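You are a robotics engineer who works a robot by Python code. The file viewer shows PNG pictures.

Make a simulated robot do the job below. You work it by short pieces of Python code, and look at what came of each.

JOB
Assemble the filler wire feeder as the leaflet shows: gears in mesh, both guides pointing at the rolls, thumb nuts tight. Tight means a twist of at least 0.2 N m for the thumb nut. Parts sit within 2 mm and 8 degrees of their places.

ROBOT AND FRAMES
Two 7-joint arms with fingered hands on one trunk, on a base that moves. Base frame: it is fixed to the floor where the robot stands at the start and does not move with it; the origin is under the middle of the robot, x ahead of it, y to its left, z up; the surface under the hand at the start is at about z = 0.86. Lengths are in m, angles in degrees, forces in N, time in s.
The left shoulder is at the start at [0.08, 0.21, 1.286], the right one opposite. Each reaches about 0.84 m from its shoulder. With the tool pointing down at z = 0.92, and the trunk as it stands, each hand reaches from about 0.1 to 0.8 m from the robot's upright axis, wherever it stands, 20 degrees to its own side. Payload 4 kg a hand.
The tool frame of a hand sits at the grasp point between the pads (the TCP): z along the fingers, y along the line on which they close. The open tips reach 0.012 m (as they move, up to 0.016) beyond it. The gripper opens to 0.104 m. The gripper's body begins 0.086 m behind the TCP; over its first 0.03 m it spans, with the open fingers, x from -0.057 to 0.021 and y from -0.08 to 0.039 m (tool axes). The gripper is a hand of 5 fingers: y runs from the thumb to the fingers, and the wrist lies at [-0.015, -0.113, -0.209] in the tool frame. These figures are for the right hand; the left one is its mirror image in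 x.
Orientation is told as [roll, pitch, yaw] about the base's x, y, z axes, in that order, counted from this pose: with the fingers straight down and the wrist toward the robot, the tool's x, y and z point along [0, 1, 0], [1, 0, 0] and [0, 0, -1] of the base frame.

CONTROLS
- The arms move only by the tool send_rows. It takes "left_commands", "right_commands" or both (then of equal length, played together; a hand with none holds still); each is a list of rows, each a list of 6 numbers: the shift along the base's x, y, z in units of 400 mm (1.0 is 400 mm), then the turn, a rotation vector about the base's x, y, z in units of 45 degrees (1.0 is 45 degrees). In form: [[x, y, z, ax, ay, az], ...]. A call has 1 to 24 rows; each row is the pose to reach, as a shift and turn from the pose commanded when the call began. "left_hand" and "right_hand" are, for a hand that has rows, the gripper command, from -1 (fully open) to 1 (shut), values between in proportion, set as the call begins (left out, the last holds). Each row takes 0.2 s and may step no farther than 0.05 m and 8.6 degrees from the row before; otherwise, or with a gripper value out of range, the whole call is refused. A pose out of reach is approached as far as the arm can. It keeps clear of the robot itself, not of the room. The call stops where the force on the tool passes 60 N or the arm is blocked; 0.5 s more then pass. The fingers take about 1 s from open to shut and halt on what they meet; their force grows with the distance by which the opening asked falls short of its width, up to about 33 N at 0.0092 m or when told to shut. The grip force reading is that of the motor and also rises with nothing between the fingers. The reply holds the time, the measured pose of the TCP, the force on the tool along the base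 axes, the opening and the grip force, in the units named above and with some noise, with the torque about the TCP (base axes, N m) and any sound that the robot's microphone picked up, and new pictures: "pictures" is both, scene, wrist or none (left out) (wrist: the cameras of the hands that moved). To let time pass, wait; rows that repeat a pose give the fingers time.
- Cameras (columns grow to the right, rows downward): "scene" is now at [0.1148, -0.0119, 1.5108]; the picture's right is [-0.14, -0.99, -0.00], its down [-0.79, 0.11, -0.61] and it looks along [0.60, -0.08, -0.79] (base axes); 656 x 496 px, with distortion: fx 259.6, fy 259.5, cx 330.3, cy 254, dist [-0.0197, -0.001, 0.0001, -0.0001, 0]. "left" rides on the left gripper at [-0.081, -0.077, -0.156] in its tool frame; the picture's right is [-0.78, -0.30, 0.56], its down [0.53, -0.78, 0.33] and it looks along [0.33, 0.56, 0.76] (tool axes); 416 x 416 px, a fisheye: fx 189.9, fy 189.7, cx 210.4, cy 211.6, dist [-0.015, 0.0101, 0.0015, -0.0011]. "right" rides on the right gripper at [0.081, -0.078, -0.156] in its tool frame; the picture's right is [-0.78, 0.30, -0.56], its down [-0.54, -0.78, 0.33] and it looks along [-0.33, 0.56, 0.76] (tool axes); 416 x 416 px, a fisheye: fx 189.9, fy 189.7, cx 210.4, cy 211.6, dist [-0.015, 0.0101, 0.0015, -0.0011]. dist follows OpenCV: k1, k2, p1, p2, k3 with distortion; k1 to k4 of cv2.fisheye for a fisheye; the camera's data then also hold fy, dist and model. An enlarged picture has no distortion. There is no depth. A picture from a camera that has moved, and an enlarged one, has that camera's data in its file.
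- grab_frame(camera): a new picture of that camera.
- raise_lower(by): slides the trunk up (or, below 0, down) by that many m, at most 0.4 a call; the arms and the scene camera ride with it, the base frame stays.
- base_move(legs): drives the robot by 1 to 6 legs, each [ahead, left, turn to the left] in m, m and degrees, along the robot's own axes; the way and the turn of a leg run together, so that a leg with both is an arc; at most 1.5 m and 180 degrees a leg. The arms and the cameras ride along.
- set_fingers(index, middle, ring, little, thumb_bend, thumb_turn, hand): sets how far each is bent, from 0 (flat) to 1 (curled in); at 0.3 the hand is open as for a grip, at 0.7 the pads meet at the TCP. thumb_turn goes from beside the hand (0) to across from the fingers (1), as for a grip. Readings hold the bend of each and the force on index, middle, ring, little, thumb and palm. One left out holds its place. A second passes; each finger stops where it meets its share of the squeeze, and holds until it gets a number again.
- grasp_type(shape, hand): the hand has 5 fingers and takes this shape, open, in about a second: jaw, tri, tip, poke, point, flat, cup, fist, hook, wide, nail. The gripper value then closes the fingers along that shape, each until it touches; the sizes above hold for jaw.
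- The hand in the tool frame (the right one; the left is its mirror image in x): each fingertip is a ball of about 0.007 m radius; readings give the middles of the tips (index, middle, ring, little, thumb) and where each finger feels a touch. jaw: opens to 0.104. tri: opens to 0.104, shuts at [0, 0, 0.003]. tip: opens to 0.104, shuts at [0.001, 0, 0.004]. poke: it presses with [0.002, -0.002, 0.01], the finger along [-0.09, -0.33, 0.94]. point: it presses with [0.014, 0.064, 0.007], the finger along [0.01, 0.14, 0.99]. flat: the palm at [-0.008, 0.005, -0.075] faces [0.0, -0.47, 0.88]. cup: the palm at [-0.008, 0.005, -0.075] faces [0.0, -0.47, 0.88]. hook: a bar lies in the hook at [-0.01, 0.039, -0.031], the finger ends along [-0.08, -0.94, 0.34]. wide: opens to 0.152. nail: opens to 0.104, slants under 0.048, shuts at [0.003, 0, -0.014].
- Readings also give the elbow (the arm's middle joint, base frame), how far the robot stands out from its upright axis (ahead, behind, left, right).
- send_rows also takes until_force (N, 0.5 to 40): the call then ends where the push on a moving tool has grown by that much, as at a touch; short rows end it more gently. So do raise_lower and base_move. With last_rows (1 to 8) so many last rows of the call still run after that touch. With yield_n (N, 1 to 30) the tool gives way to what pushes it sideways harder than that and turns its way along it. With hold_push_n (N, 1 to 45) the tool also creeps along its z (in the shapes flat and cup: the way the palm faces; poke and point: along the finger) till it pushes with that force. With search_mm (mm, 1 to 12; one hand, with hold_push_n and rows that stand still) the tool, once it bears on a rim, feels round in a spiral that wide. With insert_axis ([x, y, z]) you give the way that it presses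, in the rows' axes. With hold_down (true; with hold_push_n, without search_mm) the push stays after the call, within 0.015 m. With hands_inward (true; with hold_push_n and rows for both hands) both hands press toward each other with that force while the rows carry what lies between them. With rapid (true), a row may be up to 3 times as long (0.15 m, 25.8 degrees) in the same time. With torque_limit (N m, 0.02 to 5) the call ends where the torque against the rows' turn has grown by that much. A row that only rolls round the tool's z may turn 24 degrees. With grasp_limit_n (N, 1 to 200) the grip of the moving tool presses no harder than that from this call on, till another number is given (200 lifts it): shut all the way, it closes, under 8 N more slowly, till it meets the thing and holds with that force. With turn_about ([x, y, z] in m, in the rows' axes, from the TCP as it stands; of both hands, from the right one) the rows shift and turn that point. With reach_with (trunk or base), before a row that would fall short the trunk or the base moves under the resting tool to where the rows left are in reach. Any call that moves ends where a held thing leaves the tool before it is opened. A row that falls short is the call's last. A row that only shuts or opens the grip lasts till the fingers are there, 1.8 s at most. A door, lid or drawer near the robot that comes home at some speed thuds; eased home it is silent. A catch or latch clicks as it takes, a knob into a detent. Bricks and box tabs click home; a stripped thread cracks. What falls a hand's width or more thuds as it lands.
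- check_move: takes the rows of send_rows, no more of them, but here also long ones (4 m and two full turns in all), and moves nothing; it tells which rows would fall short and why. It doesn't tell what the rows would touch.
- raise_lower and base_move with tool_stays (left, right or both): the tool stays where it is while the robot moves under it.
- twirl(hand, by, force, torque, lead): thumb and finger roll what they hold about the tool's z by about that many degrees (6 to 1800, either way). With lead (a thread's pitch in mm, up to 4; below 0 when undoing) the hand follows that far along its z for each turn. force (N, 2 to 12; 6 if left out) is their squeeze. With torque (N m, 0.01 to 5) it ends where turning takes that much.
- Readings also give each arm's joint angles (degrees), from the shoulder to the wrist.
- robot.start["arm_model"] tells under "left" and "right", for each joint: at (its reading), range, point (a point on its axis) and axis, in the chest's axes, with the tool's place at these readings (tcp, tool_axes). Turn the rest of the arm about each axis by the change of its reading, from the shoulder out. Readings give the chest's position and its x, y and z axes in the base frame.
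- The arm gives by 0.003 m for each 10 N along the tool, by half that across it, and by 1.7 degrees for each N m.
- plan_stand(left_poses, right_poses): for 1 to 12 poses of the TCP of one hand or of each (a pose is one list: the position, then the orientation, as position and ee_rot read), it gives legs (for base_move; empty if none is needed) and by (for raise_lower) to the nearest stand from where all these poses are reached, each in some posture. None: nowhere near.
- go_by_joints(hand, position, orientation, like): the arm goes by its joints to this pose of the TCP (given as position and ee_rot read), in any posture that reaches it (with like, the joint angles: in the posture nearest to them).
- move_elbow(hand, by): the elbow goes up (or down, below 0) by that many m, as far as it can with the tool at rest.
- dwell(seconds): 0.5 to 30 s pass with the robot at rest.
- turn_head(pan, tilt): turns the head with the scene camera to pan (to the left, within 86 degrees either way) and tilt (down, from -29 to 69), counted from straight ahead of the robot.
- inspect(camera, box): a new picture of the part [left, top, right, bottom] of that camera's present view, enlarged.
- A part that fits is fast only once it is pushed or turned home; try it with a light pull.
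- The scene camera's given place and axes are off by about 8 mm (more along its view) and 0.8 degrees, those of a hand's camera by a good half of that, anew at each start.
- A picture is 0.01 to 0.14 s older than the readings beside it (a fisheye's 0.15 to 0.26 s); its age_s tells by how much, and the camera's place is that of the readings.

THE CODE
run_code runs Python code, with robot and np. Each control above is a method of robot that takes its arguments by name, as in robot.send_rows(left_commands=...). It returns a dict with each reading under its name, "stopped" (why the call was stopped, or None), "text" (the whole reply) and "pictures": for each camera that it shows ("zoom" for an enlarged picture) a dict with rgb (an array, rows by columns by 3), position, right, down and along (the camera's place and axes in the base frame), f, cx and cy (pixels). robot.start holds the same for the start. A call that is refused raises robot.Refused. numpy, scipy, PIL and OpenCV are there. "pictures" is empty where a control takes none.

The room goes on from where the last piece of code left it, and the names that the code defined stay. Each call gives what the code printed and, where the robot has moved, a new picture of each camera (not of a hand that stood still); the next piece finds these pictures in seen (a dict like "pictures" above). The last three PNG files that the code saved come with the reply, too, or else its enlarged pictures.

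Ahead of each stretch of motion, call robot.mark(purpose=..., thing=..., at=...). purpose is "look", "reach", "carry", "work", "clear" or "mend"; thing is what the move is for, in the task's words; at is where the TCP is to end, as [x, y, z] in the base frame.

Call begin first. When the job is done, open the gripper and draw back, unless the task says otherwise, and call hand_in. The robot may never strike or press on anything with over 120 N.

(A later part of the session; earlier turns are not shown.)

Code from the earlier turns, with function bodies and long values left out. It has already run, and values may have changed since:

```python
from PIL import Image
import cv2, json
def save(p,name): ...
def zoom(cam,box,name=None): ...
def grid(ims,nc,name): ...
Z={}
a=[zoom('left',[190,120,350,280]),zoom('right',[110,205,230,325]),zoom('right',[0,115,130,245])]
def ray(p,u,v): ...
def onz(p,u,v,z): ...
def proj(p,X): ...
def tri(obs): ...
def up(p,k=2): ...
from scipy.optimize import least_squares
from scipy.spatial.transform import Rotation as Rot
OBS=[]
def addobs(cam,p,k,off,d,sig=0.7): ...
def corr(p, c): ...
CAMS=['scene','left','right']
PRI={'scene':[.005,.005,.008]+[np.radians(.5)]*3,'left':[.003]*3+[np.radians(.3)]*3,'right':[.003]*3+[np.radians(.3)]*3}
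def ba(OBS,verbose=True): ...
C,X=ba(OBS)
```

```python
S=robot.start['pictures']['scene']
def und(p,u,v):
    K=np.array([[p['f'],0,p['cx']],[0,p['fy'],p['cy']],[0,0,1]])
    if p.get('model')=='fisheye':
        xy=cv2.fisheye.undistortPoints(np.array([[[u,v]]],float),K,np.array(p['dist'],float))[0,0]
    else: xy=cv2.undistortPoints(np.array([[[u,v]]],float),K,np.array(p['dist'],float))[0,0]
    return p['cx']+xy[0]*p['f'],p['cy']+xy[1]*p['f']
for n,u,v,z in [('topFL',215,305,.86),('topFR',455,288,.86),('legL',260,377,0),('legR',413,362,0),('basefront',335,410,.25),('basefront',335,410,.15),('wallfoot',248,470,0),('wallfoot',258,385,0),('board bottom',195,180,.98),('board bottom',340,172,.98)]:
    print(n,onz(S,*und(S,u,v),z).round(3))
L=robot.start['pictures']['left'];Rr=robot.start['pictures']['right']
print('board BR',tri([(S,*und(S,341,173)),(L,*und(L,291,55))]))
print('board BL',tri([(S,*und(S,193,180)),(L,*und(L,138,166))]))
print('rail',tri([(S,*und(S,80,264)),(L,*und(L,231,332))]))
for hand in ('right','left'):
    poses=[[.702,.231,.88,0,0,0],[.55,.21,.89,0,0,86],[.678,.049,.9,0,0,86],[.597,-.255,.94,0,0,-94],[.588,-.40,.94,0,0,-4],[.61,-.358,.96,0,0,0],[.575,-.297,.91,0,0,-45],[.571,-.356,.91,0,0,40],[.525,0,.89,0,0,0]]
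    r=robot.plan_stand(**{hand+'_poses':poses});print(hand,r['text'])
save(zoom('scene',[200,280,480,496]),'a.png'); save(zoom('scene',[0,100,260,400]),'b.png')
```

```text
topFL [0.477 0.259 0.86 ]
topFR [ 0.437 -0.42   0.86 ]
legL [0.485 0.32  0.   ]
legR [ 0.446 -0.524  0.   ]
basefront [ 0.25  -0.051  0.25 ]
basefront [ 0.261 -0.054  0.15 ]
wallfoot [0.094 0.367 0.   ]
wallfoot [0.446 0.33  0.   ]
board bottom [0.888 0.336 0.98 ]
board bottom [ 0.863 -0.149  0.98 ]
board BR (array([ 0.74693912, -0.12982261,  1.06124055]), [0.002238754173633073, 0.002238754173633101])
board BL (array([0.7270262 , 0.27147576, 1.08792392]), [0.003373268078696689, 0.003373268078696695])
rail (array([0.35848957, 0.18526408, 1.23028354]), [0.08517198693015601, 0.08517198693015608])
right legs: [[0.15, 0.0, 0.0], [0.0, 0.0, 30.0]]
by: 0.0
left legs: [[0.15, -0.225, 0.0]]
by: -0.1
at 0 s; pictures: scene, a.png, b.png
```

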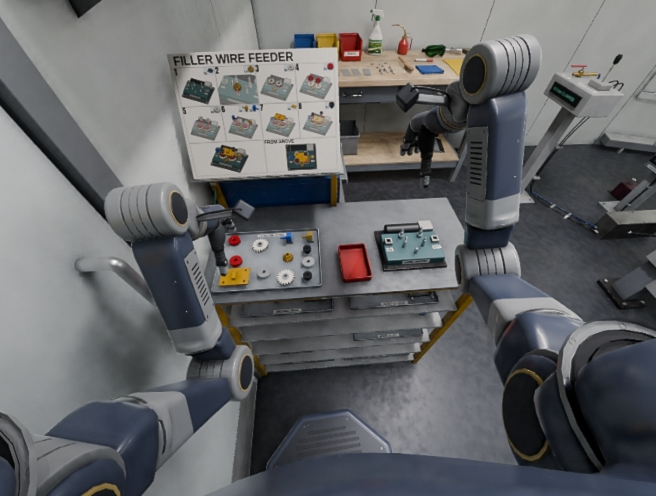

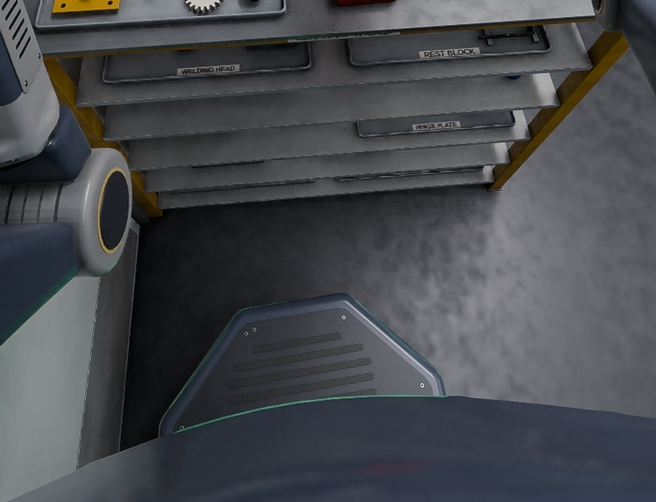

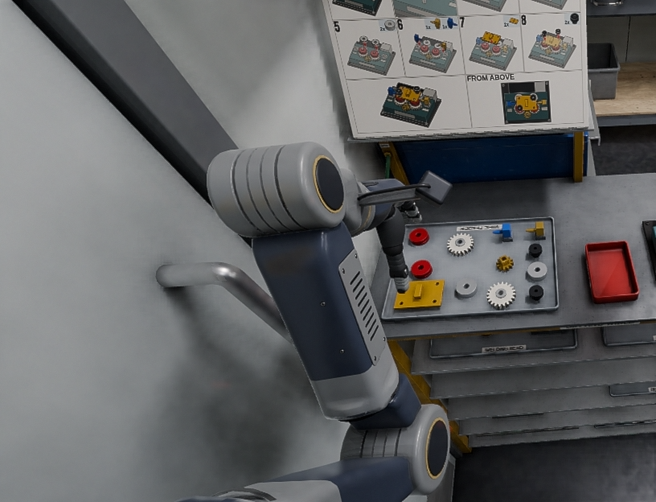

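```python
Z['w1']=zoom('left',[150,220,330,400]);Z['w2']=zoom('left',[110,110,250,250]);Z['w3']=zoom('scene',[170,150,360,295]);Z['w4']=zoom('scene',[200,330,330,470])
grid([up(Z['w1']),up(Z['w2'])],2,'a.png');save(up(Z['w3']),'b.png');Z['w5']=zoom('right',[0,60,200,260]);grid([Z['w4']['rgb'],up(Z['w5'])],2,'c.png')
```

```text
at 0 s; pictures: a.png, b.png, c.png
```

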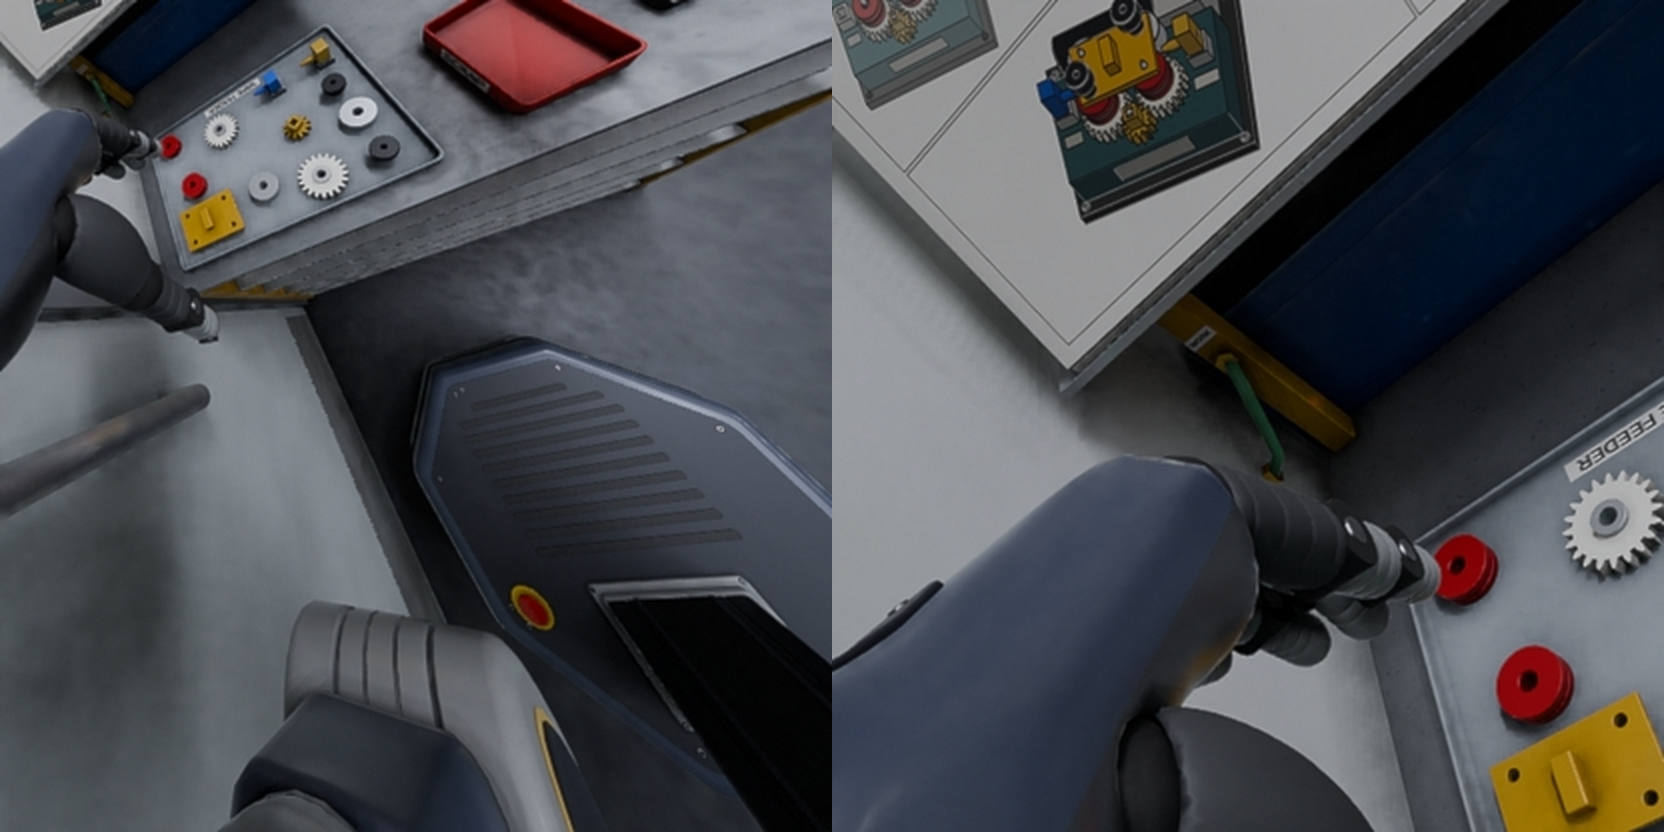

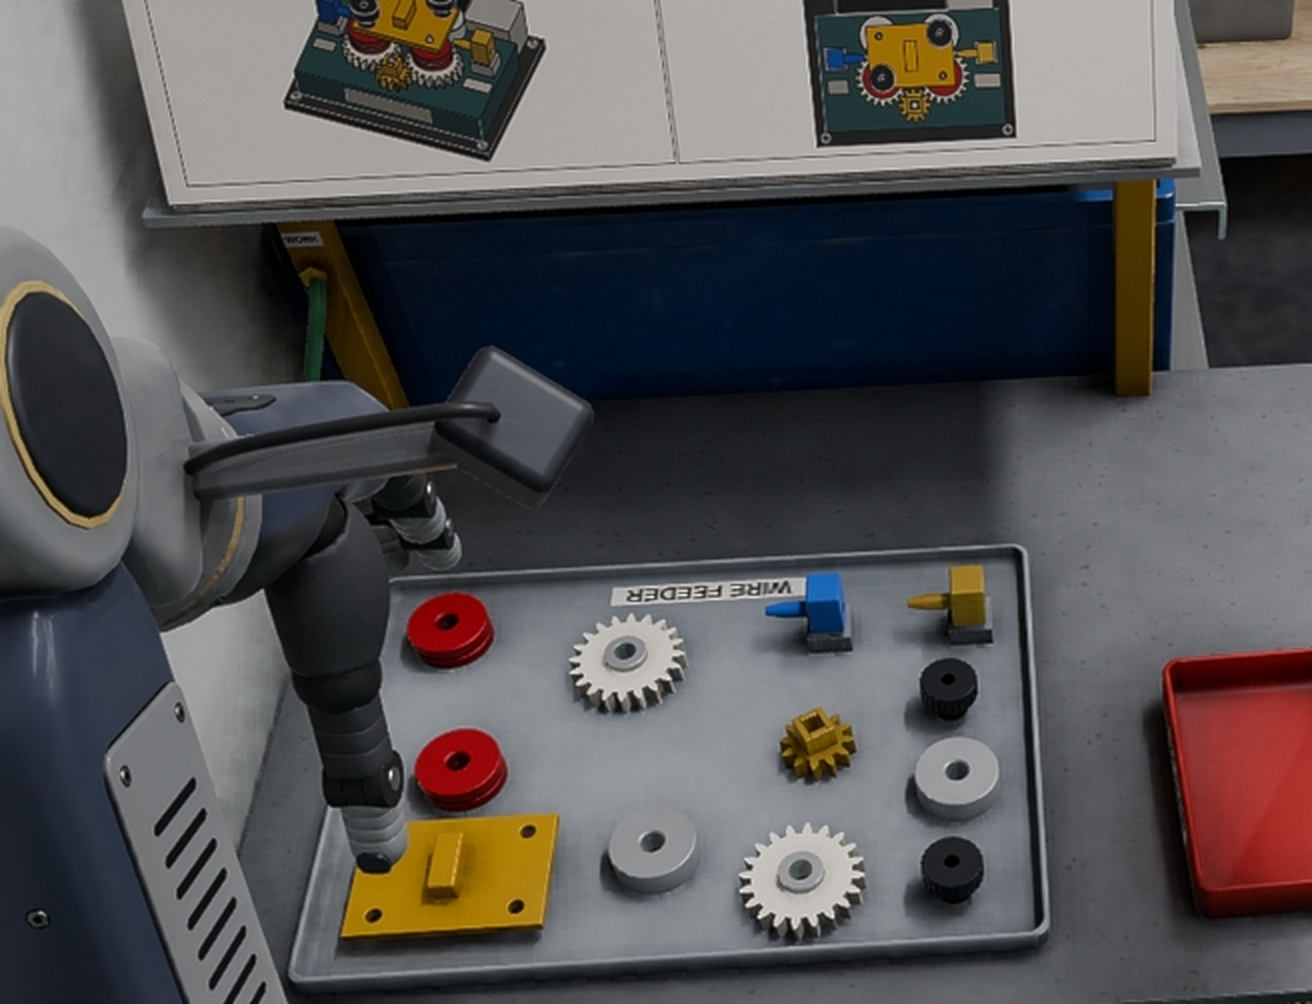

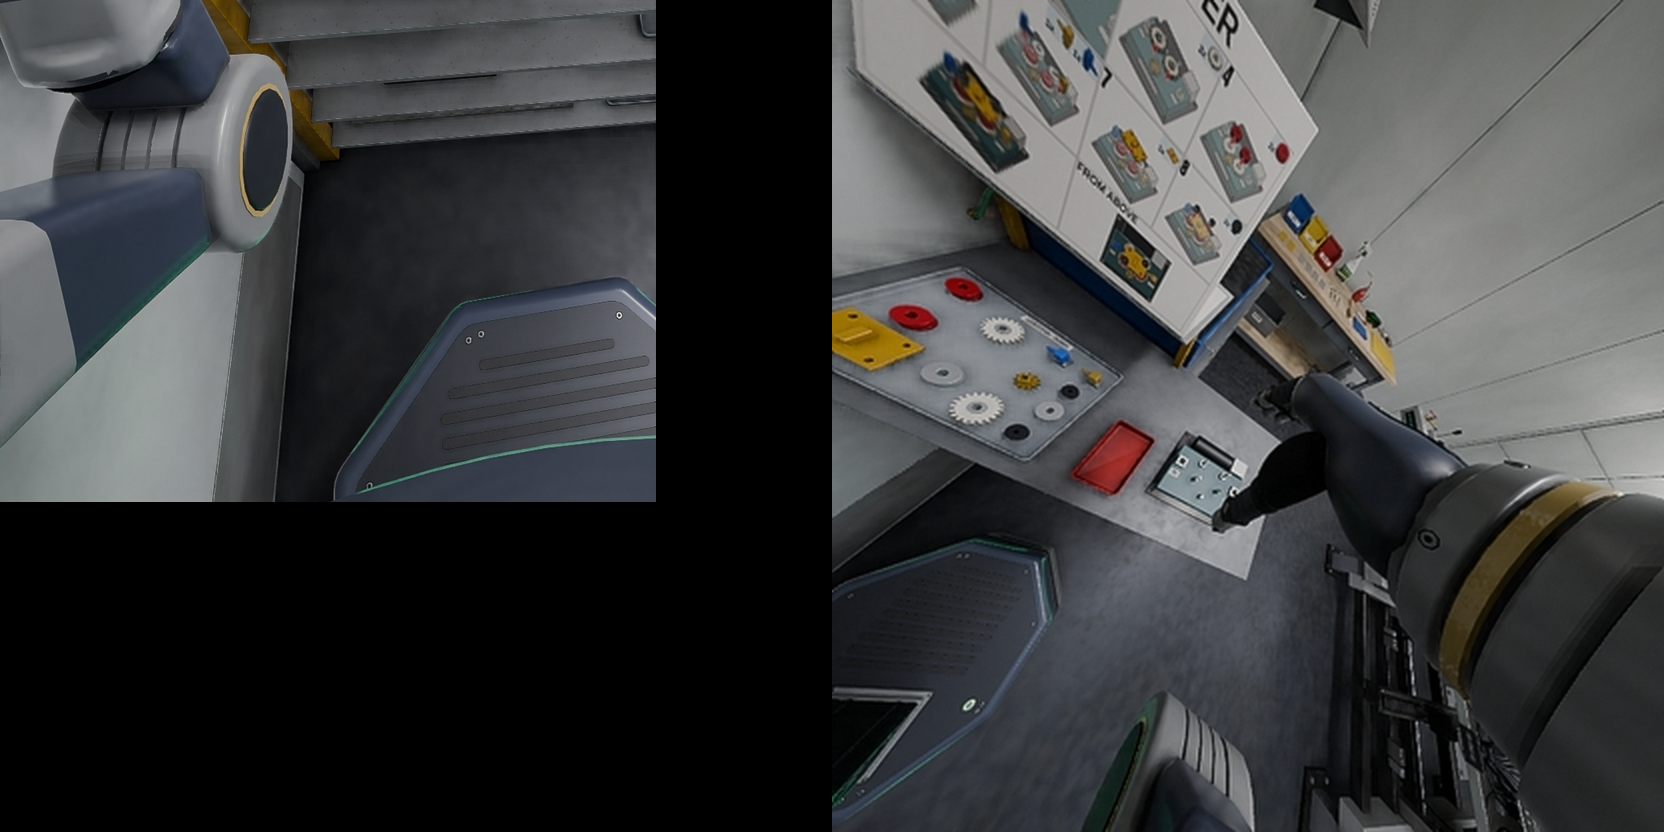

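```python
cs={k:corr(Z[k],C[c]) for k,c in dict(w1='left',w2='left',w3='scene',w4='scene',w5='right').items()}
def P(k,u,v,s=2,off=0): return (cs[k],(u-off+.5)/s-.5,(v+.5)/s-.5)
print('ledge L',tri([P('w3',145,214),P('w2',1062,385,2,832)]))
print('ledge R',tri([P('w3',1200,168),P('w5',1180,343,2,832)]))
print('board L',tri([P('w3',170,204),P('w2',1070,369,2,832)]))
print('post foot L',onz(*P('w2',1350,450,2,832),.863),'R',onz(*P('w3',1118,395),.863))
for k,u,v,o in [('w3',285,665,0),('w3',238,848,0),('w2',1370,645,832),('w2',1415,825,832),('w5',840,280,832),('w5',1000,243,832)]:
    print('bench left edge',onz(*P(k,u,v,2,o),.863))
for u,v in [(308,305),(440,620)]: print('door foot',onz(*P('w1',u,v),0))
for u,v in [(305,175),(275,500)]: print('door foot',onz(*P('w4',u,v,1),0))
print('base front',tri([P('w4',619,315,1),P('w1',558,368)]),tri([P('w4',481,334,1),P('w1',463,390)]))
print('tray corners',[onz(*P('w3',u,v),.875).round(3) for u,v in [(295,975),(1045,925),(1022,548)]])
print('bench front', [onz(*P('w1',u,v),.863).round(3) for u,v in [(205,292),(830,42)]],onz(*P('w5',1246,579,2,832),.863))
```

```text
ledge L (array([0.77577924, 0.3063847 , 1.06652073]), [0.0006527285938611923, 0.0006527285938608345])
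ledge R (array([ 0.71607661, -0.12780317,  1.08810465]), [0.0007755931431497995, 0.0007755931431495201])
board L (array([0.77342114, 0.29454919, 1.07109437]), [0.0002622650132795542, 0.000262265013279457])
post foot L [0.84815585 0.27731658 0.863     ] R [ 0.83364747 -0.11188279  0.863     ]
bench left edge [0.69938132 0.31211    0.863     ]
bench left edge [0.59355781 0.31753556 0.863     ]
bench left edge [0.70392777 0.30756831 0.863     ]
bench left edge [0.58905786 0.31425571 0.863     ]
bench left edge [0.61770801 0.30709413 0.863     ]
bench left edge [0.83972396 0.29610592 0.863     ]
door foot [0.47348707 0.32168442 0.        ]
door foot [-0.20988814  0.39697651  0.        ]
door foot [0.47449353 0.34211    0.        ]
door foot [0.08998266 0.36718729 0.        ]
base front (array([ 0.20664957, -0.09008807,  0.26234327]), [0.00016112547419838707, 0.00016112547419841502]) (array([0.2105221 , 0.07172585, 0.26160144]), [0.0010763979430272127, 0.0010763979430271687])
tray corners [array([0.516, 0.278, 0.875]), array([ 0.497, -0.033,  0.875]), array([ 0.716, -0.047,  0.875])]
bench front [array([0.479, 0.267, 0.863]), array([ 0.448, -0.249,  0.863])] [ 0.43379198 -0.53509346  0.863     ]
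at 0 s; pictures: none, as the robot has not moved
```

```python
AM=robot.start['arm_model']
R0=np.array([[0,1,0],[1,0,0],[0,0,-1.]]).T
def Rt(rpy): return Rot.from_euler('xyz',rpy,degrees=True).as_matrix()@R0
def rpy_of(R): return Rot.from_matrix(R@R0.T).as_euler('xyz',degrees=True)
def fk(h,q):
    m=AM[h];R=np.eye(3);t=np.zeros(3);pts=[]
    for i in range(7):
        a=np.array(m['axis'][i]);a=a/np.linalg.norm(a);p=np.array(m['point'][i])
        pts.append(R@p+t)
        Ri=Rot.from_rotvec(a*np.radians(q[i]-m['at'][i])).as_matrix()
        t=t+R@(p-Ri@p);R=R@Ri
    return R@np.array(m['tcp'])+t,R@np.array(m['tool_axes']).T,np.array(pts)
def ik(h,chest,pos,R,q0,w=0.0005):
    m=AM[h];lo,hi=np.array(m['range']).T
    def f(q):
        p,Rq,_=fk(h,q)
        return np.r_[(p+chest-pos)*1000,Rot.from_matrix(Rq@R.T).as_rotvec()*300,(q-q0)*w*10]
    s=least_squares(f,np.clip(q0,lo+2.1,hi-2.1),bounds=(lo+2,hi-2))
    return s.x,np.linalg.norm(s.fun[:6]),fk(h,s.x)[2]+chest
def tiltR(yaw,about_x=0,about_y=0):
    return Rt([0,0,yaw])@Rot.from_euler('xy',[about_x,about_y],degrees=True).as_matrix()
for chest in ([.12,-.22,1.25],[.13,-.26,1.22],[.13,-.26,1.32]):
    chest=np.array(chest);print('chest',chest)
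    q0=np.array(AM['left']['at'])
    for n,p,R in [('red1',[.702,.231,.88],Rt([0,0,10])),('nut2',[.525,0,.885],Rt([0,0,0])),('cover',[.553,.215,.885],Rt([0,0,-4])),('cover86',[.553,.215,.885],Rt([0,0,86])),('coverP86',[.592,-.327,.95],Rt([0,0,86])),('gear-45',[.575,-.297,.91],Rt([0,0,-49])),('gear41',[.571,-.356,.91],Rt([0,0,41])),('out',[.588,-.4,.94],Rt([0,0,-4])),('RR',[.61,-.358,.96],Rt([0,0,-20])),('blueA',[.678,.049,.9],tiltR(-94,0,-20)),('blueA2',[.597,-.255,.94],tiltR(86,0,-20)),('blueB94',[.597,-.255,.94],Rt([0,0,-94])),('blueB140',[.597,-.255,.94],Rt([0,0,-140])),('blueB',[.597,-.255,.94],Rt([0,0,-184]))]:
        q,e,pts=ik('left',chest,np.array(p),R,q if n in('blueB140','blueB') else q0)
        print(n,q.round(0),round(e,1),'elbow',pts[3].round(2),'wrist',pts[5].round(2),'cam',(p+R@[-.081,-.077,-.156]).round(2))
```

```text
chest [ 0.12 -0.22  1.25]
red1 [ 19.  39.  22.  65.   4. -70. -30.] 0.0 elbow [0.37 0.04 1.01] wrist [0.59 0.23 1.09] cam [0.64 0.14 1.04]
nut2 [ -8.  -6.  13. 120.   4. -77.  -5.] 0.0 elbow [ 0.15 -0.01  0.95] wrist [0.41 0.02 1.09] cam [ 0.45 -0.08  1.04]
cover [ 20.  21.  32.  94.  19. -90. -53.] 0.0 elbow [0.29 0.01 0.97] wrist [0.44 0.24 1.09] cam [0.47 0.14 1.04]
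cover86 [  2.  21.  21.  93. -40. -92.  54.] 0.0 elbow [ 0.29 -0.01  0.96] wrist [0.53 0.1  1.09] cam [0.63 0.13 1.04]
coverP86 [ -57.   70.   36.   26.  -65. -113.  121.] 0.0 elbow [ 0.34 -0.25  1.13] wrist [ 0.57 -0.44  1.16] cam [ 0.67 -0.41  1.11]
gear-45 [-30.  25.  -1.  91.  11. -80. -16.] 0.0 elbow [ 0.29 -0.06  0.97] wrist [ 0.51 -0.2   1.12] cam [ 0.46 -0.29  1.07]
gear41 [ -54.   47.   -4.   55.  -35. -105.   89.] 0.0 elbow [ 0.32 -0.18  1.03] wrist [ 0.48 -0.42  1.12] cam [ 0.57 -0.47  1.07]
out [-49.  43.  -6.  69. -23. -87.  47.] 0.0 elbow [ 0.32 -0.15  1.02] wrist [ 0.48 -0.38  1.15] cam [ 0.51 -0.48  1.1 ]
RR [-41.  40.  -4.  79. -12. -85.  22.] 0.0 elbow [ 0.33 -0.12  1.01] wrist [ 0.51 -0.31  1.17] cam [ 0.51 -0.41  1.12]
blueA [  15.   73.   23.    4.    6. -105. -103.] 16.5 elbow [0.47 0.06 1.15] wrist [0.75 0.15 1.1 ] cam [0.66 0.13 1.07]
blueA2 [ -57.   44.   15.   66.  -55. -113.  120.] 0.0 elbow [ 0.3  -0.17  1.02] wrist [ 0.5  -0.36  1.13] cam [ 0.61 -0.33  1.11]
blueB94 [ -22.   40.    8.   74.   32. -103.  -68.] 0.0 elbow [ 0.36 -0.08  1.01] wrist [ 0.62 -0.14  1.15] cam [ 0.52 -0.17  1.1 ]
blueB140 [ -14.   58.  -17.   45.   51. -113. -103.] 0.0 elbow [ 0.43 -0.06  1.07] wrist [ 0.69 -0.19  1.15] cam [ 0.6  -0.14  1.1 ]
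blueB [ -19.   79.  -81.   17.   98. -113. -145.] 0.0 elbow [ 0.48 -0.09  1.19] wrist [ 0.71 -0.28  1.15] cam [ 0.68 -0.18  1.1 ]
chest [ 0.13 -0.26  1.22]
red1 [ 24.  44.  22.  64.   5. -74. -35.] 0.0 elbow [0.39 0.02 0.99] wrist [0.59 0.23 1.09] cam [0.64 0.14 1.04]
nut2 [ -2.  -2.  19. 123.  11. -86. -14.] 0.0 elbow [ 0.18 -0.05  0.92] wrist [0.41 0.02 1.09] cam [ 0.45 -0.08  1.04]
cover [ 27.  29.  32.  91.  18. -97. -57.] 0.0 elbow [0.33 0.   0.95] wrist [0.44 0.24 1.09] cam [0.47 0.14 1.04]
cover86 [  7.  25.  23.  94. -39. -92.  45.] 0.0 elbow [ 0.32 -0.04  0.94] wrist [0.53 0.1  1.09] cam [0.63 0.13 1.04]
coverP86 [ -65.   68.   52.   46.  -83. -113.  106.] 0.0 elbow [ 0.31 -0.3   1.1 ] wrist [ 0.57 -0.44  1.16] cam [ 0.67 -0.41  1.11]
gear-45 [-27.  23.   1. 100.  13. -89. -19.] 0.0 elbow [ 0.3  -0.1   0.94] wrist [ 0.51 -0.2   1.12] cam [ 0.46 -0.29  1.07]
gear41 [ -51.   42.   -5.   70.  -37. -112.   81.] 0.0 elbow [ 0.33 -0.19  0.99] wrist [ 0.48 -0.42  1.12] cam [ 0.57 -0.47  1.07]
out [-46.  40.  -6.  81. -23. -94.  41.] 0.0 elbow [ 0.33 -0.18  0.98] wrist [ 0.48 -0.38  1.15] cam [ 0.51 -0.48  1.1 ]
RR [-38.  38.  -3.  89. -11. -92.  17.] 0.0 elbow [ 0.34 -0.15  0.97] wrist [ 0.51 -0.31  1.17] cam [ 0.51 -0.41  1.12]
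blueA [  19.   76.   22.    4.    5. -110. -106.] 13.3 elbow [0.48 0.04 1.13] wrist [0.76 0.15 1.1 ] cam [0.66 0.13 1.07]
blueA2 [ -63.   42.   26.   78.  -64. -113.  108.] 0.0 elbow [ 0.28 -0.22  0.98] wrist [ 0.5  -0.36  1.13] cam [ 0.61 -0.33  1.11]
blueB94 [ -18.   40.    9.   81.   34. -112.  -67.] 0.0 elbow [ 0.37 -0.11  0.98] wrist [ 0.62 -0.14  1.15] cam [ 0.52 -0.17  1.1 ]
blueB140 [   1.   59.  -39.   55.   73. -113.  -95.] 0.0 elbow [ 0.46 -0.03  1.05] wrist [ 0.69 -0.19  1.15] cam [ 0.6  -0.14  1.1 ]
blueB [  -6.   81.  -88.   37.  107. -113. -137.] 0.0 elbow [ 0.5  -0.06  1.18] wrist [ 0.71 -0.28  1.15] cam [ 0.68 -0.18  1.1 ]
chest [ 0.13 -0.26  1.32]
red1 [ 25.  40.  23.  51.   8. -58. -39.] 0.0 elbow [0.37 0.02 1.08] wrist [0.59 0.23 1.09] cam [0.64 0.14 1.04]
nut2 [ -3. -12.  17. 110.  12. -62. -15.] 0.0 elbow [ 0.13 -0.05  1.03] wrist [0.41 0.02 1.09] cam [ 0.45 -0.08  1.04]
cover [ 26.  21.  34.  80.  21. -81. -64.] 0.0 elbow [ 0.3  -0.02  1.03] wrist [0.44 0.24 1.09] cam [0.47 0.14 1.04]
cover86 [  6.  17.  25.  83. -38. -77.  56.] 0.0 elbow [ 0.28 -0.05  1.03] wrist [0.53 0.1  1.09] cam [0.63 0.13 1.04]
coverP86 [ -53.   55.   17.   37.  -44. -113.  122.] 0.0 elbow [ 0.35 -0.24  1.13] wrist [ 0.57 -0.44  1.16] cam [ 0.67 -0.41  1.11]
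gear-45 [-26.  14.  -1.  90.  14. -70. -23.] 0.0 elbow [ 0.26 -0.07  1.02] wrist [ 0.51 -0.2   1.12] cam [ 0.46 -0.29  1.07]
gear41 [-51.  36.  -5.  60. -34. -99.  92.] 0.0 elbow [ 0.31 -0.17  1.07] wrist [ 0.48 -0.42  1.12] cam [ 0.57 -0.47  1.07]
out [-46.  31.  -7.  73. -24. -80.  48.] 0.0 elbow [ 0.31 -0.15  1.05] wrist [ 0.48 -0.38  1.15] cam [ 0.51 -0.48  1.1 ]
RR [-37.  28.  -4.  83. -11. -76.  21.] 0.0 elbow [ 0.3  -0.12  1.05] wrist [ 0.51 -0.31  1.17] cam [ 0.51 -0.41  1.12]
blueA [  19.   67.   23.    4.    3.  -99. -110.] 35.5 elbow [0.46 0.03 1.19] wrist [0.73 0.14 1.11] cam [0.66 0.13 1.07]
blueA2 [ -47.   32.    1.   69.  -42. -110.  127.] 0.0 elbow [ 0.3  -0.15  1.05] wrist [ 0.5  -0.36  1.13] cam [ 0.61 -0.33  1.11]
blueB94 [-18.  31.   8.  73.  33. -98. -77.] 0.0 elbow [ 0.34 -0.1   1.05] wrist [ 0.62 -0.14  1.15] cam [ 0.52 -0.17  1.1 ]
blueB140 [ -16.   48.   -2.   46.   35. -113. -115.] 0.0 elbow [ 0.41 -0.11  1.11] wrist [ 0.69 -0.19  1.15] cam [ 0.6  -0.14  1.1 ]
blueB [ -14.   65.  -53.   24.   66. -113. -148.] 0.0 elbow [ 0.47 -0.1   1.18] wrist [ 0.71 -0.28  1.15] cam [ 0.68 -0.18  1.1 ]
at 0 s; pictures: none, as the robot has not moved
```

```python
robot.mark(purpose='reach',thing='pinion (stand between tray and feeder)',at=[0.594,-0.097,1.098])
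r=robot.base_move(legs=[[0.12,-0.26,0]]);print(r['text'])
```

```text
time: 2.6
left_position: [0.5936, -0.0963, 1.0983]
left_ee_rot: [0.1, 0.1, -0.1]
left_contact_force: [0.3, -0.5, 0.5]
left_wrist_torque: [0.0, 0.02, -0.01]
left_grip_width: 0.104
left_grip_force: 0.1
left_shape: jaw
left_bend: [0.3, 0.3, 0.3, 0.3, 0.3, 0.97]
left_finger forces: [0.1, 0.1, 0.1, 0.0, 0.0, 0.0]
left_fingertips: [[-0.0055, 0.0575, 0.0033], [0.0119, 0.0588, 0.0039], [0.0276, 0.0592, -0.0005], [0.0425, 0.0567, -0.0193], [0.0001, -0.0589, 0.0017]]
left_joint angles: [-13.8, 36.5, 8.6, 116.8, -9.1, -115.5, -1.5]
left_elbow: [0.3564, -0.0925, 1.0341]
right_position: [0.6752, -0.5111, 1.2033]
right_ee_rot: [0.1, 0.1, 0.0]
right_contact_force: [-0.2, 0.6, 0.0]
right_wrist_torque: [-0.03, 0.0, -0.02]
right_grip_width: 0.1034
right_grip_force: 0.0
right_shape: jaw
right_bend: [0.3, 0.3, 0.3, 0.3, 0.3, 0.97]
right_finger forces: [0.0, 0.0, 0.0, 0.0, 0.0, 0.0]
right_fingertips: [[0.0057, 0.058, 0.0033], [-0.0109, 0.0589, 0.0041], [-0.0282, 0.0592, 0.0006], [-0.0431, 0.057, -0.0195], [0.0004, -0.0592, 0.0011]]
right_joint angles: [22.4, 65.1, -17.9, 92.4, 24.3, -115.5, 9.4]
right_elbow: [0.4378, -0.5739, 1.1429]
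trunk travel left (down, up): [-0.661, 0.179]
robot x, y, heading: [0.118, -0.2577, -0.1]
stands out: [0.634, 0.27, 0.287, 0.379]
chest position: [0.1221, -0.2591, 1.2864]
chest axes: [[1.0, -0.0014, -0.0029], [0.0014, 1.0, 0.0007], [0.0029, -0.0008, 1.0]]
head pan, tilt: [-7.9, 52.3]
at 3 s; pictures: scene, right, left
```

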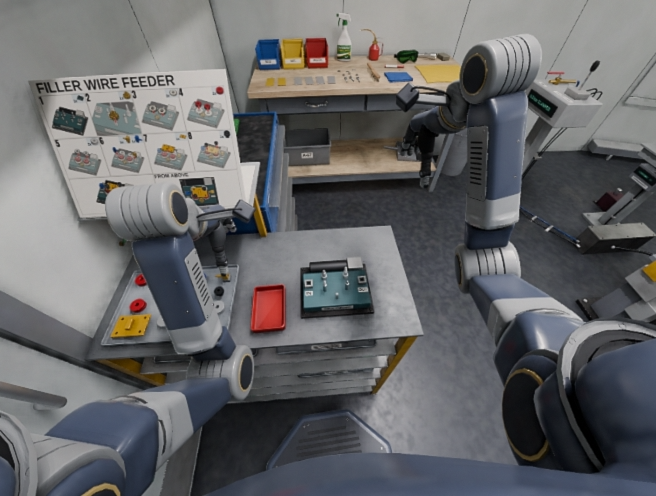

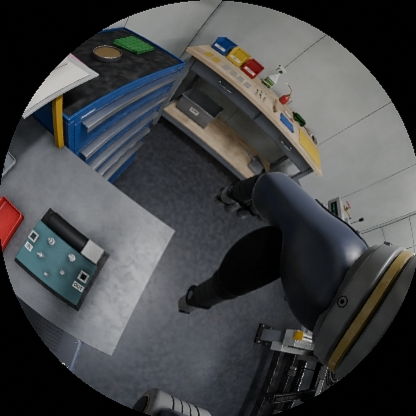

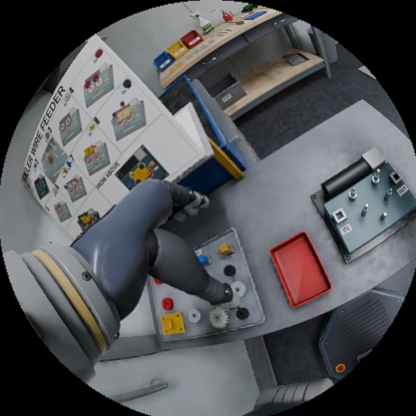

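```python
import time
from scipy import ndimage as ndi
def rawproj(p,X):
    X=np.atleast_2d(X)-p['position'];c=np.stack([X@p['right'],X@p['down'],X@p['along']],1)
    if p.get('model')=='fisheye':
        rr=np.hypot(c[:,0],c[:,1]);th=np.arctan2(rr,c[:,2]);k=p['dist']
        td=th*(1+k[0]*th**2+k[1]*th**4+k[2]*th**6+k[3]*th**8);xy=c[:,:2]*(td/np.maximum(rr,1e-9))[:,None]
    else:
        xy=c[:,:2]/c[:,2:];r2=(xy**2).sum(1,keepdims=True);k=p['dist'];xy=xy*(1+k[0]*r2+k[1]*r2**2)
    return xy*[p['f'],p['fy']]+[p['cx'],p['cy']]
RAW={}
def fresh(*cams):
    for c in cams:
        r=robot.grab_frame(camera=c);RAW[c]=r['pictures'][c]
    return r
def look(cam,X,rad):
    p=corr(RAW[cam],C[cam]);X=np.asarray(X,float)
    d=X-p['position'];d/=np.linalg.norm(d);a=np.cross(d,p['right']);a/=np.linalg.norm(a);b=np.cross(d,a)
    t=np.linspace(0,2*np.pi,16);uv=rawproj(p,X+rad*(np.outer(np.cos(t),a)+np.outer(np.sin(t),b)))
    lo,hi=uv.min(0),uv.max(0);c=(lo+hi)/2;H,W=p['rgb'].shape[:2]
    h=max((hi-lo).max()/2,H/12);hw=np.array([h*W/H,h]);c=np.clip(c,hw,np.array([W,H])-hw)
    z=zoom(cam,np.r_[np.floor(c-hw),np.ceil(c+hw)].clip(0,[W,H,W,H]));z['cam']=cam
    return z
def cc(p): return corr(p,C[p['cam']])
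def ortho(p,X,half,n=400,gray=False):
    # top view on the plane z=X[2]; up = +x, right = -y
    g=(np.arange(n)-(n-1)/2)*2*half/n;A,B=np.meshgrid(g,g)
    W=np.stack([X[0]-B,X[1]-A,np.full_like(A,X[2])],-1);uv=proj(cc(p),W).astype(np.float32)
    im=cv2.remap(p['rgb'],uv[...,0],uv[...,1],cv2.INTER_CUBIC)
    return im
def o2w(X,half,n,u,v): return np.array([X[0]-(v-(n-1)/2)*2*half/n,X[1]-(u-(n-1)/2)*2*half/n,X[2]])
def w2o(X,half,n,W):
    W=np.asarray(W);return np.stack([(X[1]-W[...,1])*n/2/half+(n-1)/2,(X[0]-W[...,0])*n/2/half+(n-1)/2],-1)
def sample(p,W):
    uv=proj(cc(p),W).astype(np.float32);return cv2.remap(p['rgb'].astype(np.float32),uv[...,0],uv[...,1],cv2.INTER_CUBIC,borderMode=cv2.BORDER_REPLICATE)
for k,c in dict(t1='scene',t2='scene',t3='scene',t4='scene',b='scene',r2='right',r3='right',l1='left',l2='left',l3='left').items(): Z[k]['cam']=c
fresh('scene','left','right')
FC=np.array([.590,-.327,.925])
Z['s1']=look('scene',FC,.075);Z['lf1']=look('left',FC,.095);Z['rf1']=look('right',FC,.095)
Z['lt1']=look('left',[.60,.02,.885],.11);Z['lt1b']=look('left',[.60,.19,.885],.11)
save(up(Z['s1']),'a.png');grid([up(Z['lf1']),up(Z['rf1'])],2,'b.png');grid([up(Z['lt1']),up(Z['lt1b'])],2,'c.png')
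print([ (Z[k]['f']) for k in ('s1','lf1','rf1','lt1')]); print(fresh('left').keys())
```

```text
[1544.4, 165.8, 192.7, 627.6]
dict_keys(['stopped', 'text', 'taken', 'pictures'])
at 3 s; pictures: a.png, b.png, c.png
```

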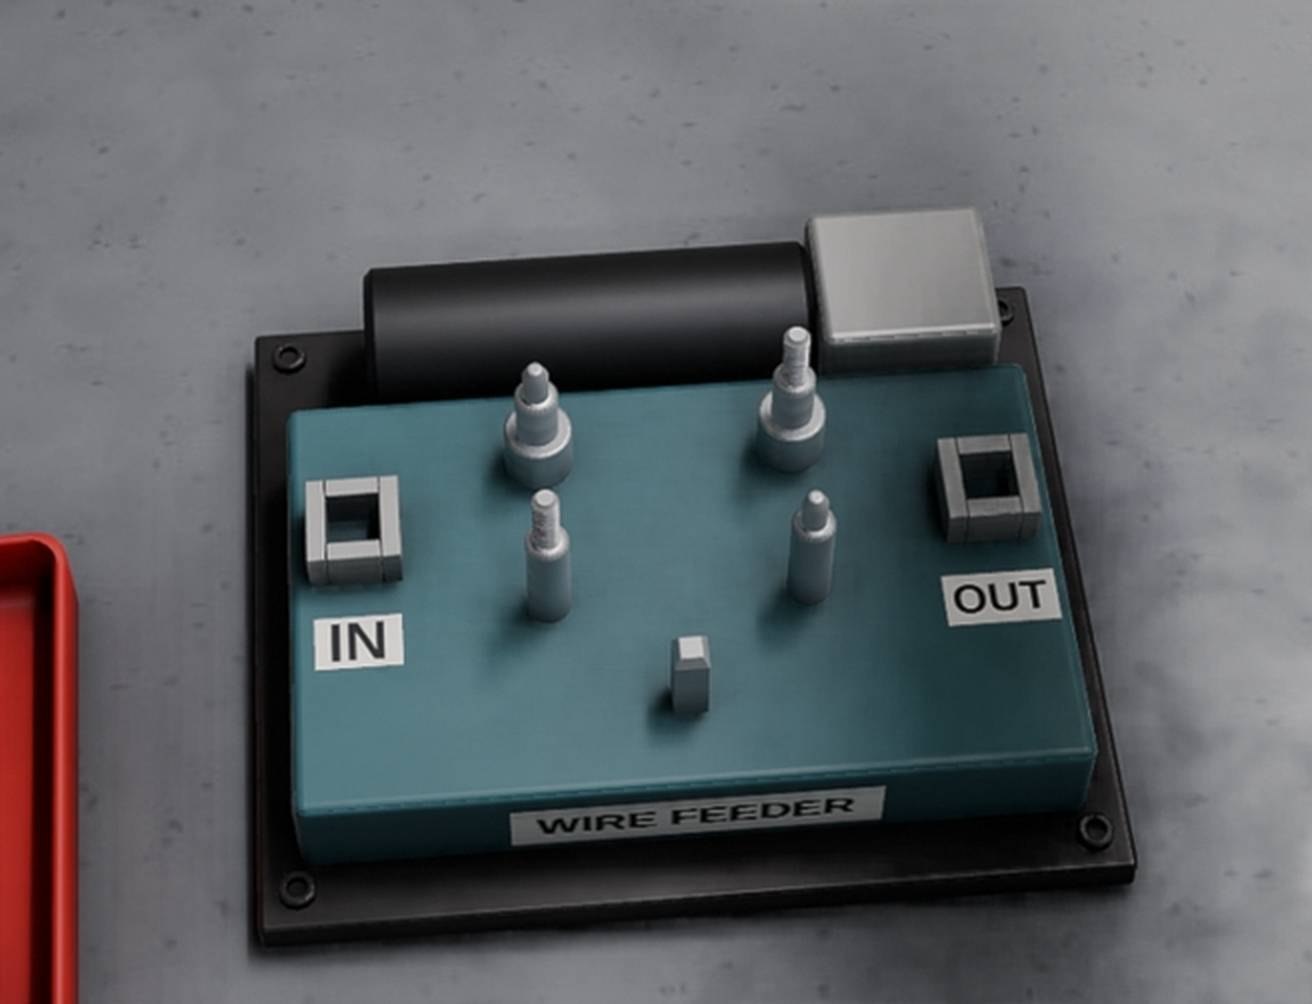

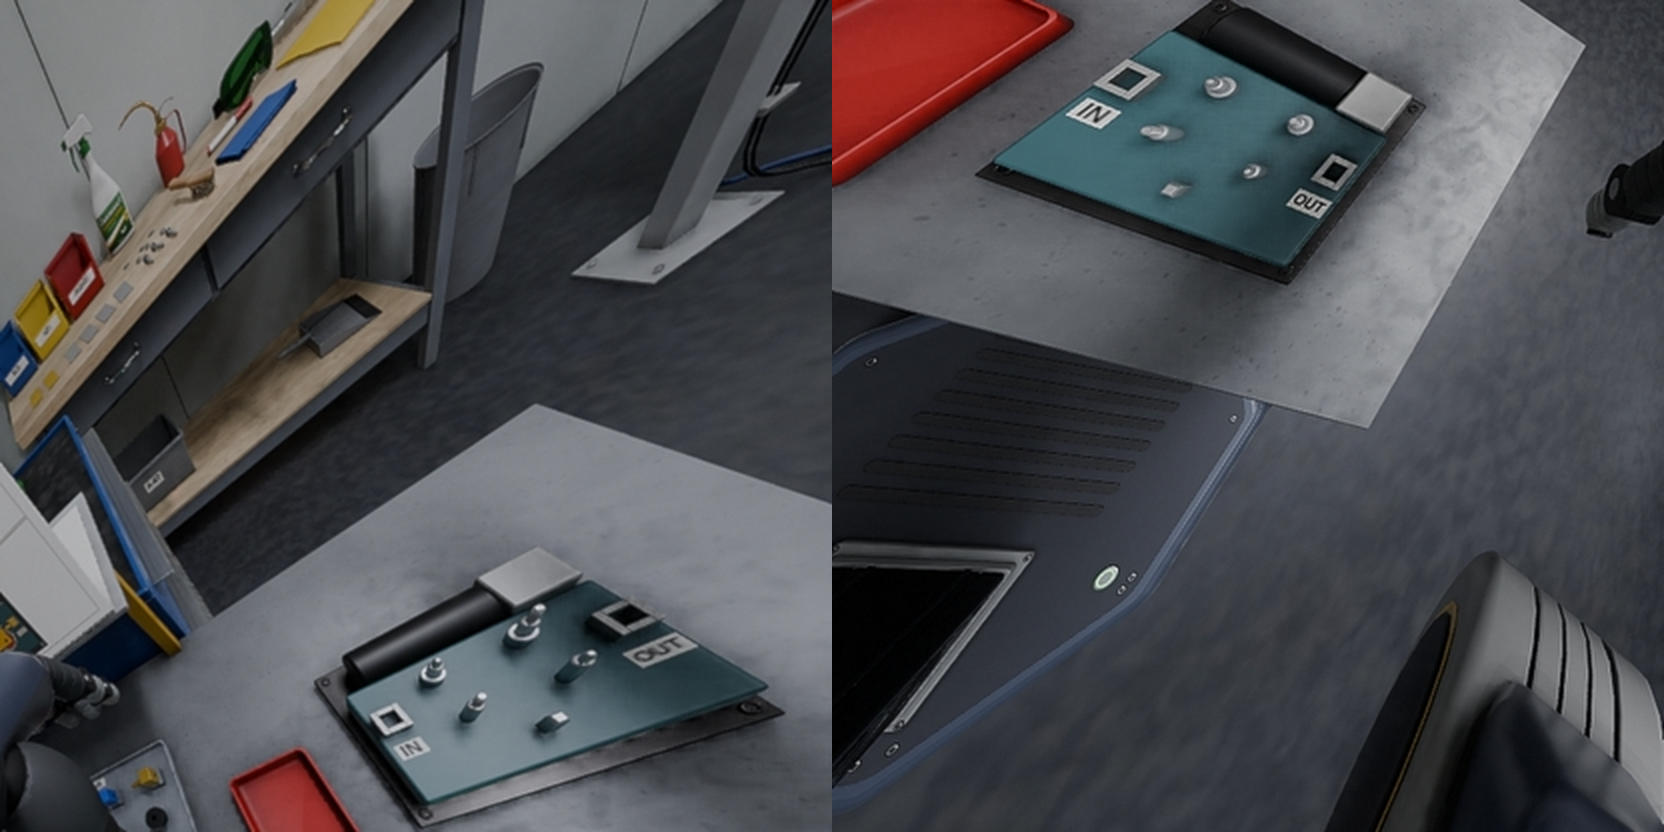

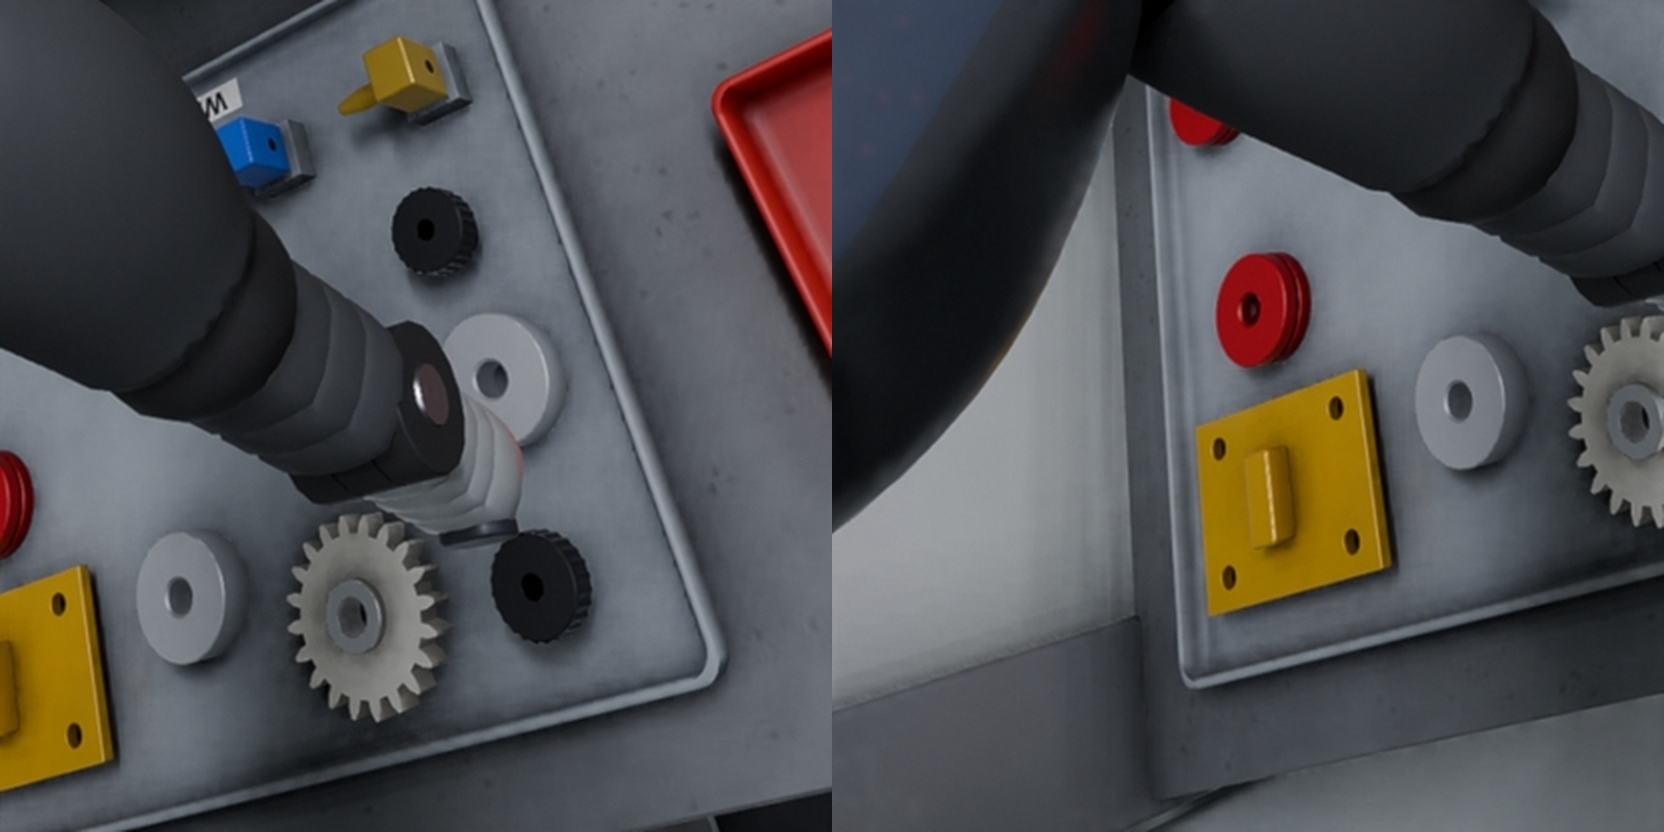

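```python
addobs('scene',Z['s1'],2,(0,0),dict(FL=(544,497),RL=(534,369),RR=(796,334),FR=(816,496),SQ=(692,647),iRL=(306,480),iRR=(398,475),iFR=(402,553),iFL=(306,558),oRL=(937,438),oRR=(1028,434),oFR=(1042,511),oFL=(948,515),lRL=(314,619),lRR=(402,614),lFR=(403,665),lFL=(315,670)))
addobs('left',Z['lt1'],2,(0,0),dict(nut1=(425,229),grey2=(490,378),nut2=(531,587),gear2=(350,615),grey1=(178,596),cRR=(58,603),cFR=(74,735),yel=(386,68)))
addobs('left',Z['lt1b'],2,(832,0),dict(red2=(1249,309),grey1=(1458,401),cRR=(1336,408),cFR=(1352,541),kRR=(1364,369),kFR=(1389,567)))
addobs('left',Z['lf1'],2,(0,0),dict(FL=(480,697),RL=(435,662),RR=(539,608),FR=(591,653),SQ=(560,717)),1.0)
addobs('right',Z['rf1'],2,(832,0),dict(lRL=(1082,96),lRR=(1121,112),lFR=(1104,129),lFL=(1065,113),iRL=(1117,58),iRR=(1162,77),iFR=(1139,99),iFL=(1094,80)),1.0)
C,X=ba(OBS)
ims=[]
for k,n,h in [('l3','pin',.02),('l3','gear2',.032),('l2','gear1',.032),('l2','red2',.022),('l3','grey2',.022),('l3','nut2',.02),('t2','pin',.02),('t2','yel',.03)]:
    x=X[n].copy()
    if 'gear' in n: x[2]-=.003
    ims.append(ortho(Z[k],x,h))
grid(ims,4,'a.png')
```

```text
rms 0.8044700538228926 max 4.505115153842212
scene [ -4.9   4.2 -16.6] [0.39 0.01 0.04] sd [2.5 3.2 4.4] [0.29 0.16 0.11]
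left [ 0.2 -0.2 -3.7] [ 0.09 -0.48 -0.04] sd [2.5 2.4 4.1] [0.2  0.31 0.05]
right [ 0.2 -1.2  7.3] [-0.52 -0.03 -0.47] sd [2.3 2.5 4.3] [0.32 0.16 0.18]
FL [ 577.6 -299.6  945.1] [3.7 2.5 3.8]
RL [ 616.2 -301.9  938.4] [3.8 2.5 3.8]
RR [ 612.7 -361.7  945.1] [3.7 2.5 3.8]
FR [ 573.7 -359.6  938.4] [3.8 2.5 3.8]
SQ [ 549.3 -328.2  921.9] [3.8 2.5 3.8]
iRL [ 610.3 -247.2  911.9] [3.8 2.6 3.8]
iRR [ 609.4 -268.6  911.1] [3.8 2.6 3.8]
iFR [ 589.  -267.4  909.9] [3.8 2.6 3.8]
iFL [ 590.  -245.7  910.3] [3.8 2.6 3.8]
oRL [ 601.6 -395.   911.5] [3.9 2.6 3.9]
oRR [ 600.6 -416.6  910.8] [3.9 2.6 3.9]
oFR [ 578.7 -414.8  911.5] [3.9 2.6 3.9]
oFL [ 579.6 -392.8  912.5] [3.9 2.6 3.8]
lRL [ 580.3 -245.8  900.3] [3.9 2.6 3.8]
lRR [ 578.9 -266.2  900.4] [3.9 2.6 3.8]
lFR [ 566.4 -265.2  899.5] [3.9 2.6 3.8]
lFL [ 567.7 -245.2  899.3] [3.9 2.6 3.8]
red1 [703.2 232.6 876.1] [4.  2.6 4.4]
red2 [616.7 220.7 876.5] [3.9 2.6 4.1]
gear1 [671.4 147.1 877.6] [3.9 2.6 4.2]
pin [608.9  58.8 885.5] [3.9 2.6 4. ]
nut1 [626.7  -3.3 885.6] [3.9 2.6 3.9]
grey2 [579.9  -2.9 877.6] [3.9 2.6 3.8]
blue [679.3  50.1 899.3] [3.9 2.6 4.1]
yel [674.7 -17.1 899.9] [3.8 2.6 4. ]
bluet [681.3  79.2 884.7] [4.6 2.6 5. ]
yelt [676.4  11.6 885.1] [4.2 2.6 4.4]
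cRR [573.3 186.8 876.5] [3.9 2.6 4. ]
cFR [534.5 189.4 876.5] [3.9 2.6 3.9]
grey1 [560.  132.5 877.6] [3.9 2.6 3.9]
kRR [581.8 174.3 875.1] [3.9 2.6 4.1]
kFR [524.5 177.5 875.1] [3.9 2.6 3.9]
gear2 [535.9  68.7 878. ] [3.9 2.6 3.8]
nut2 [525.7   3.6 886. ] [3.9 2.6 3.8]
at 3 s; pictures: a.png
```

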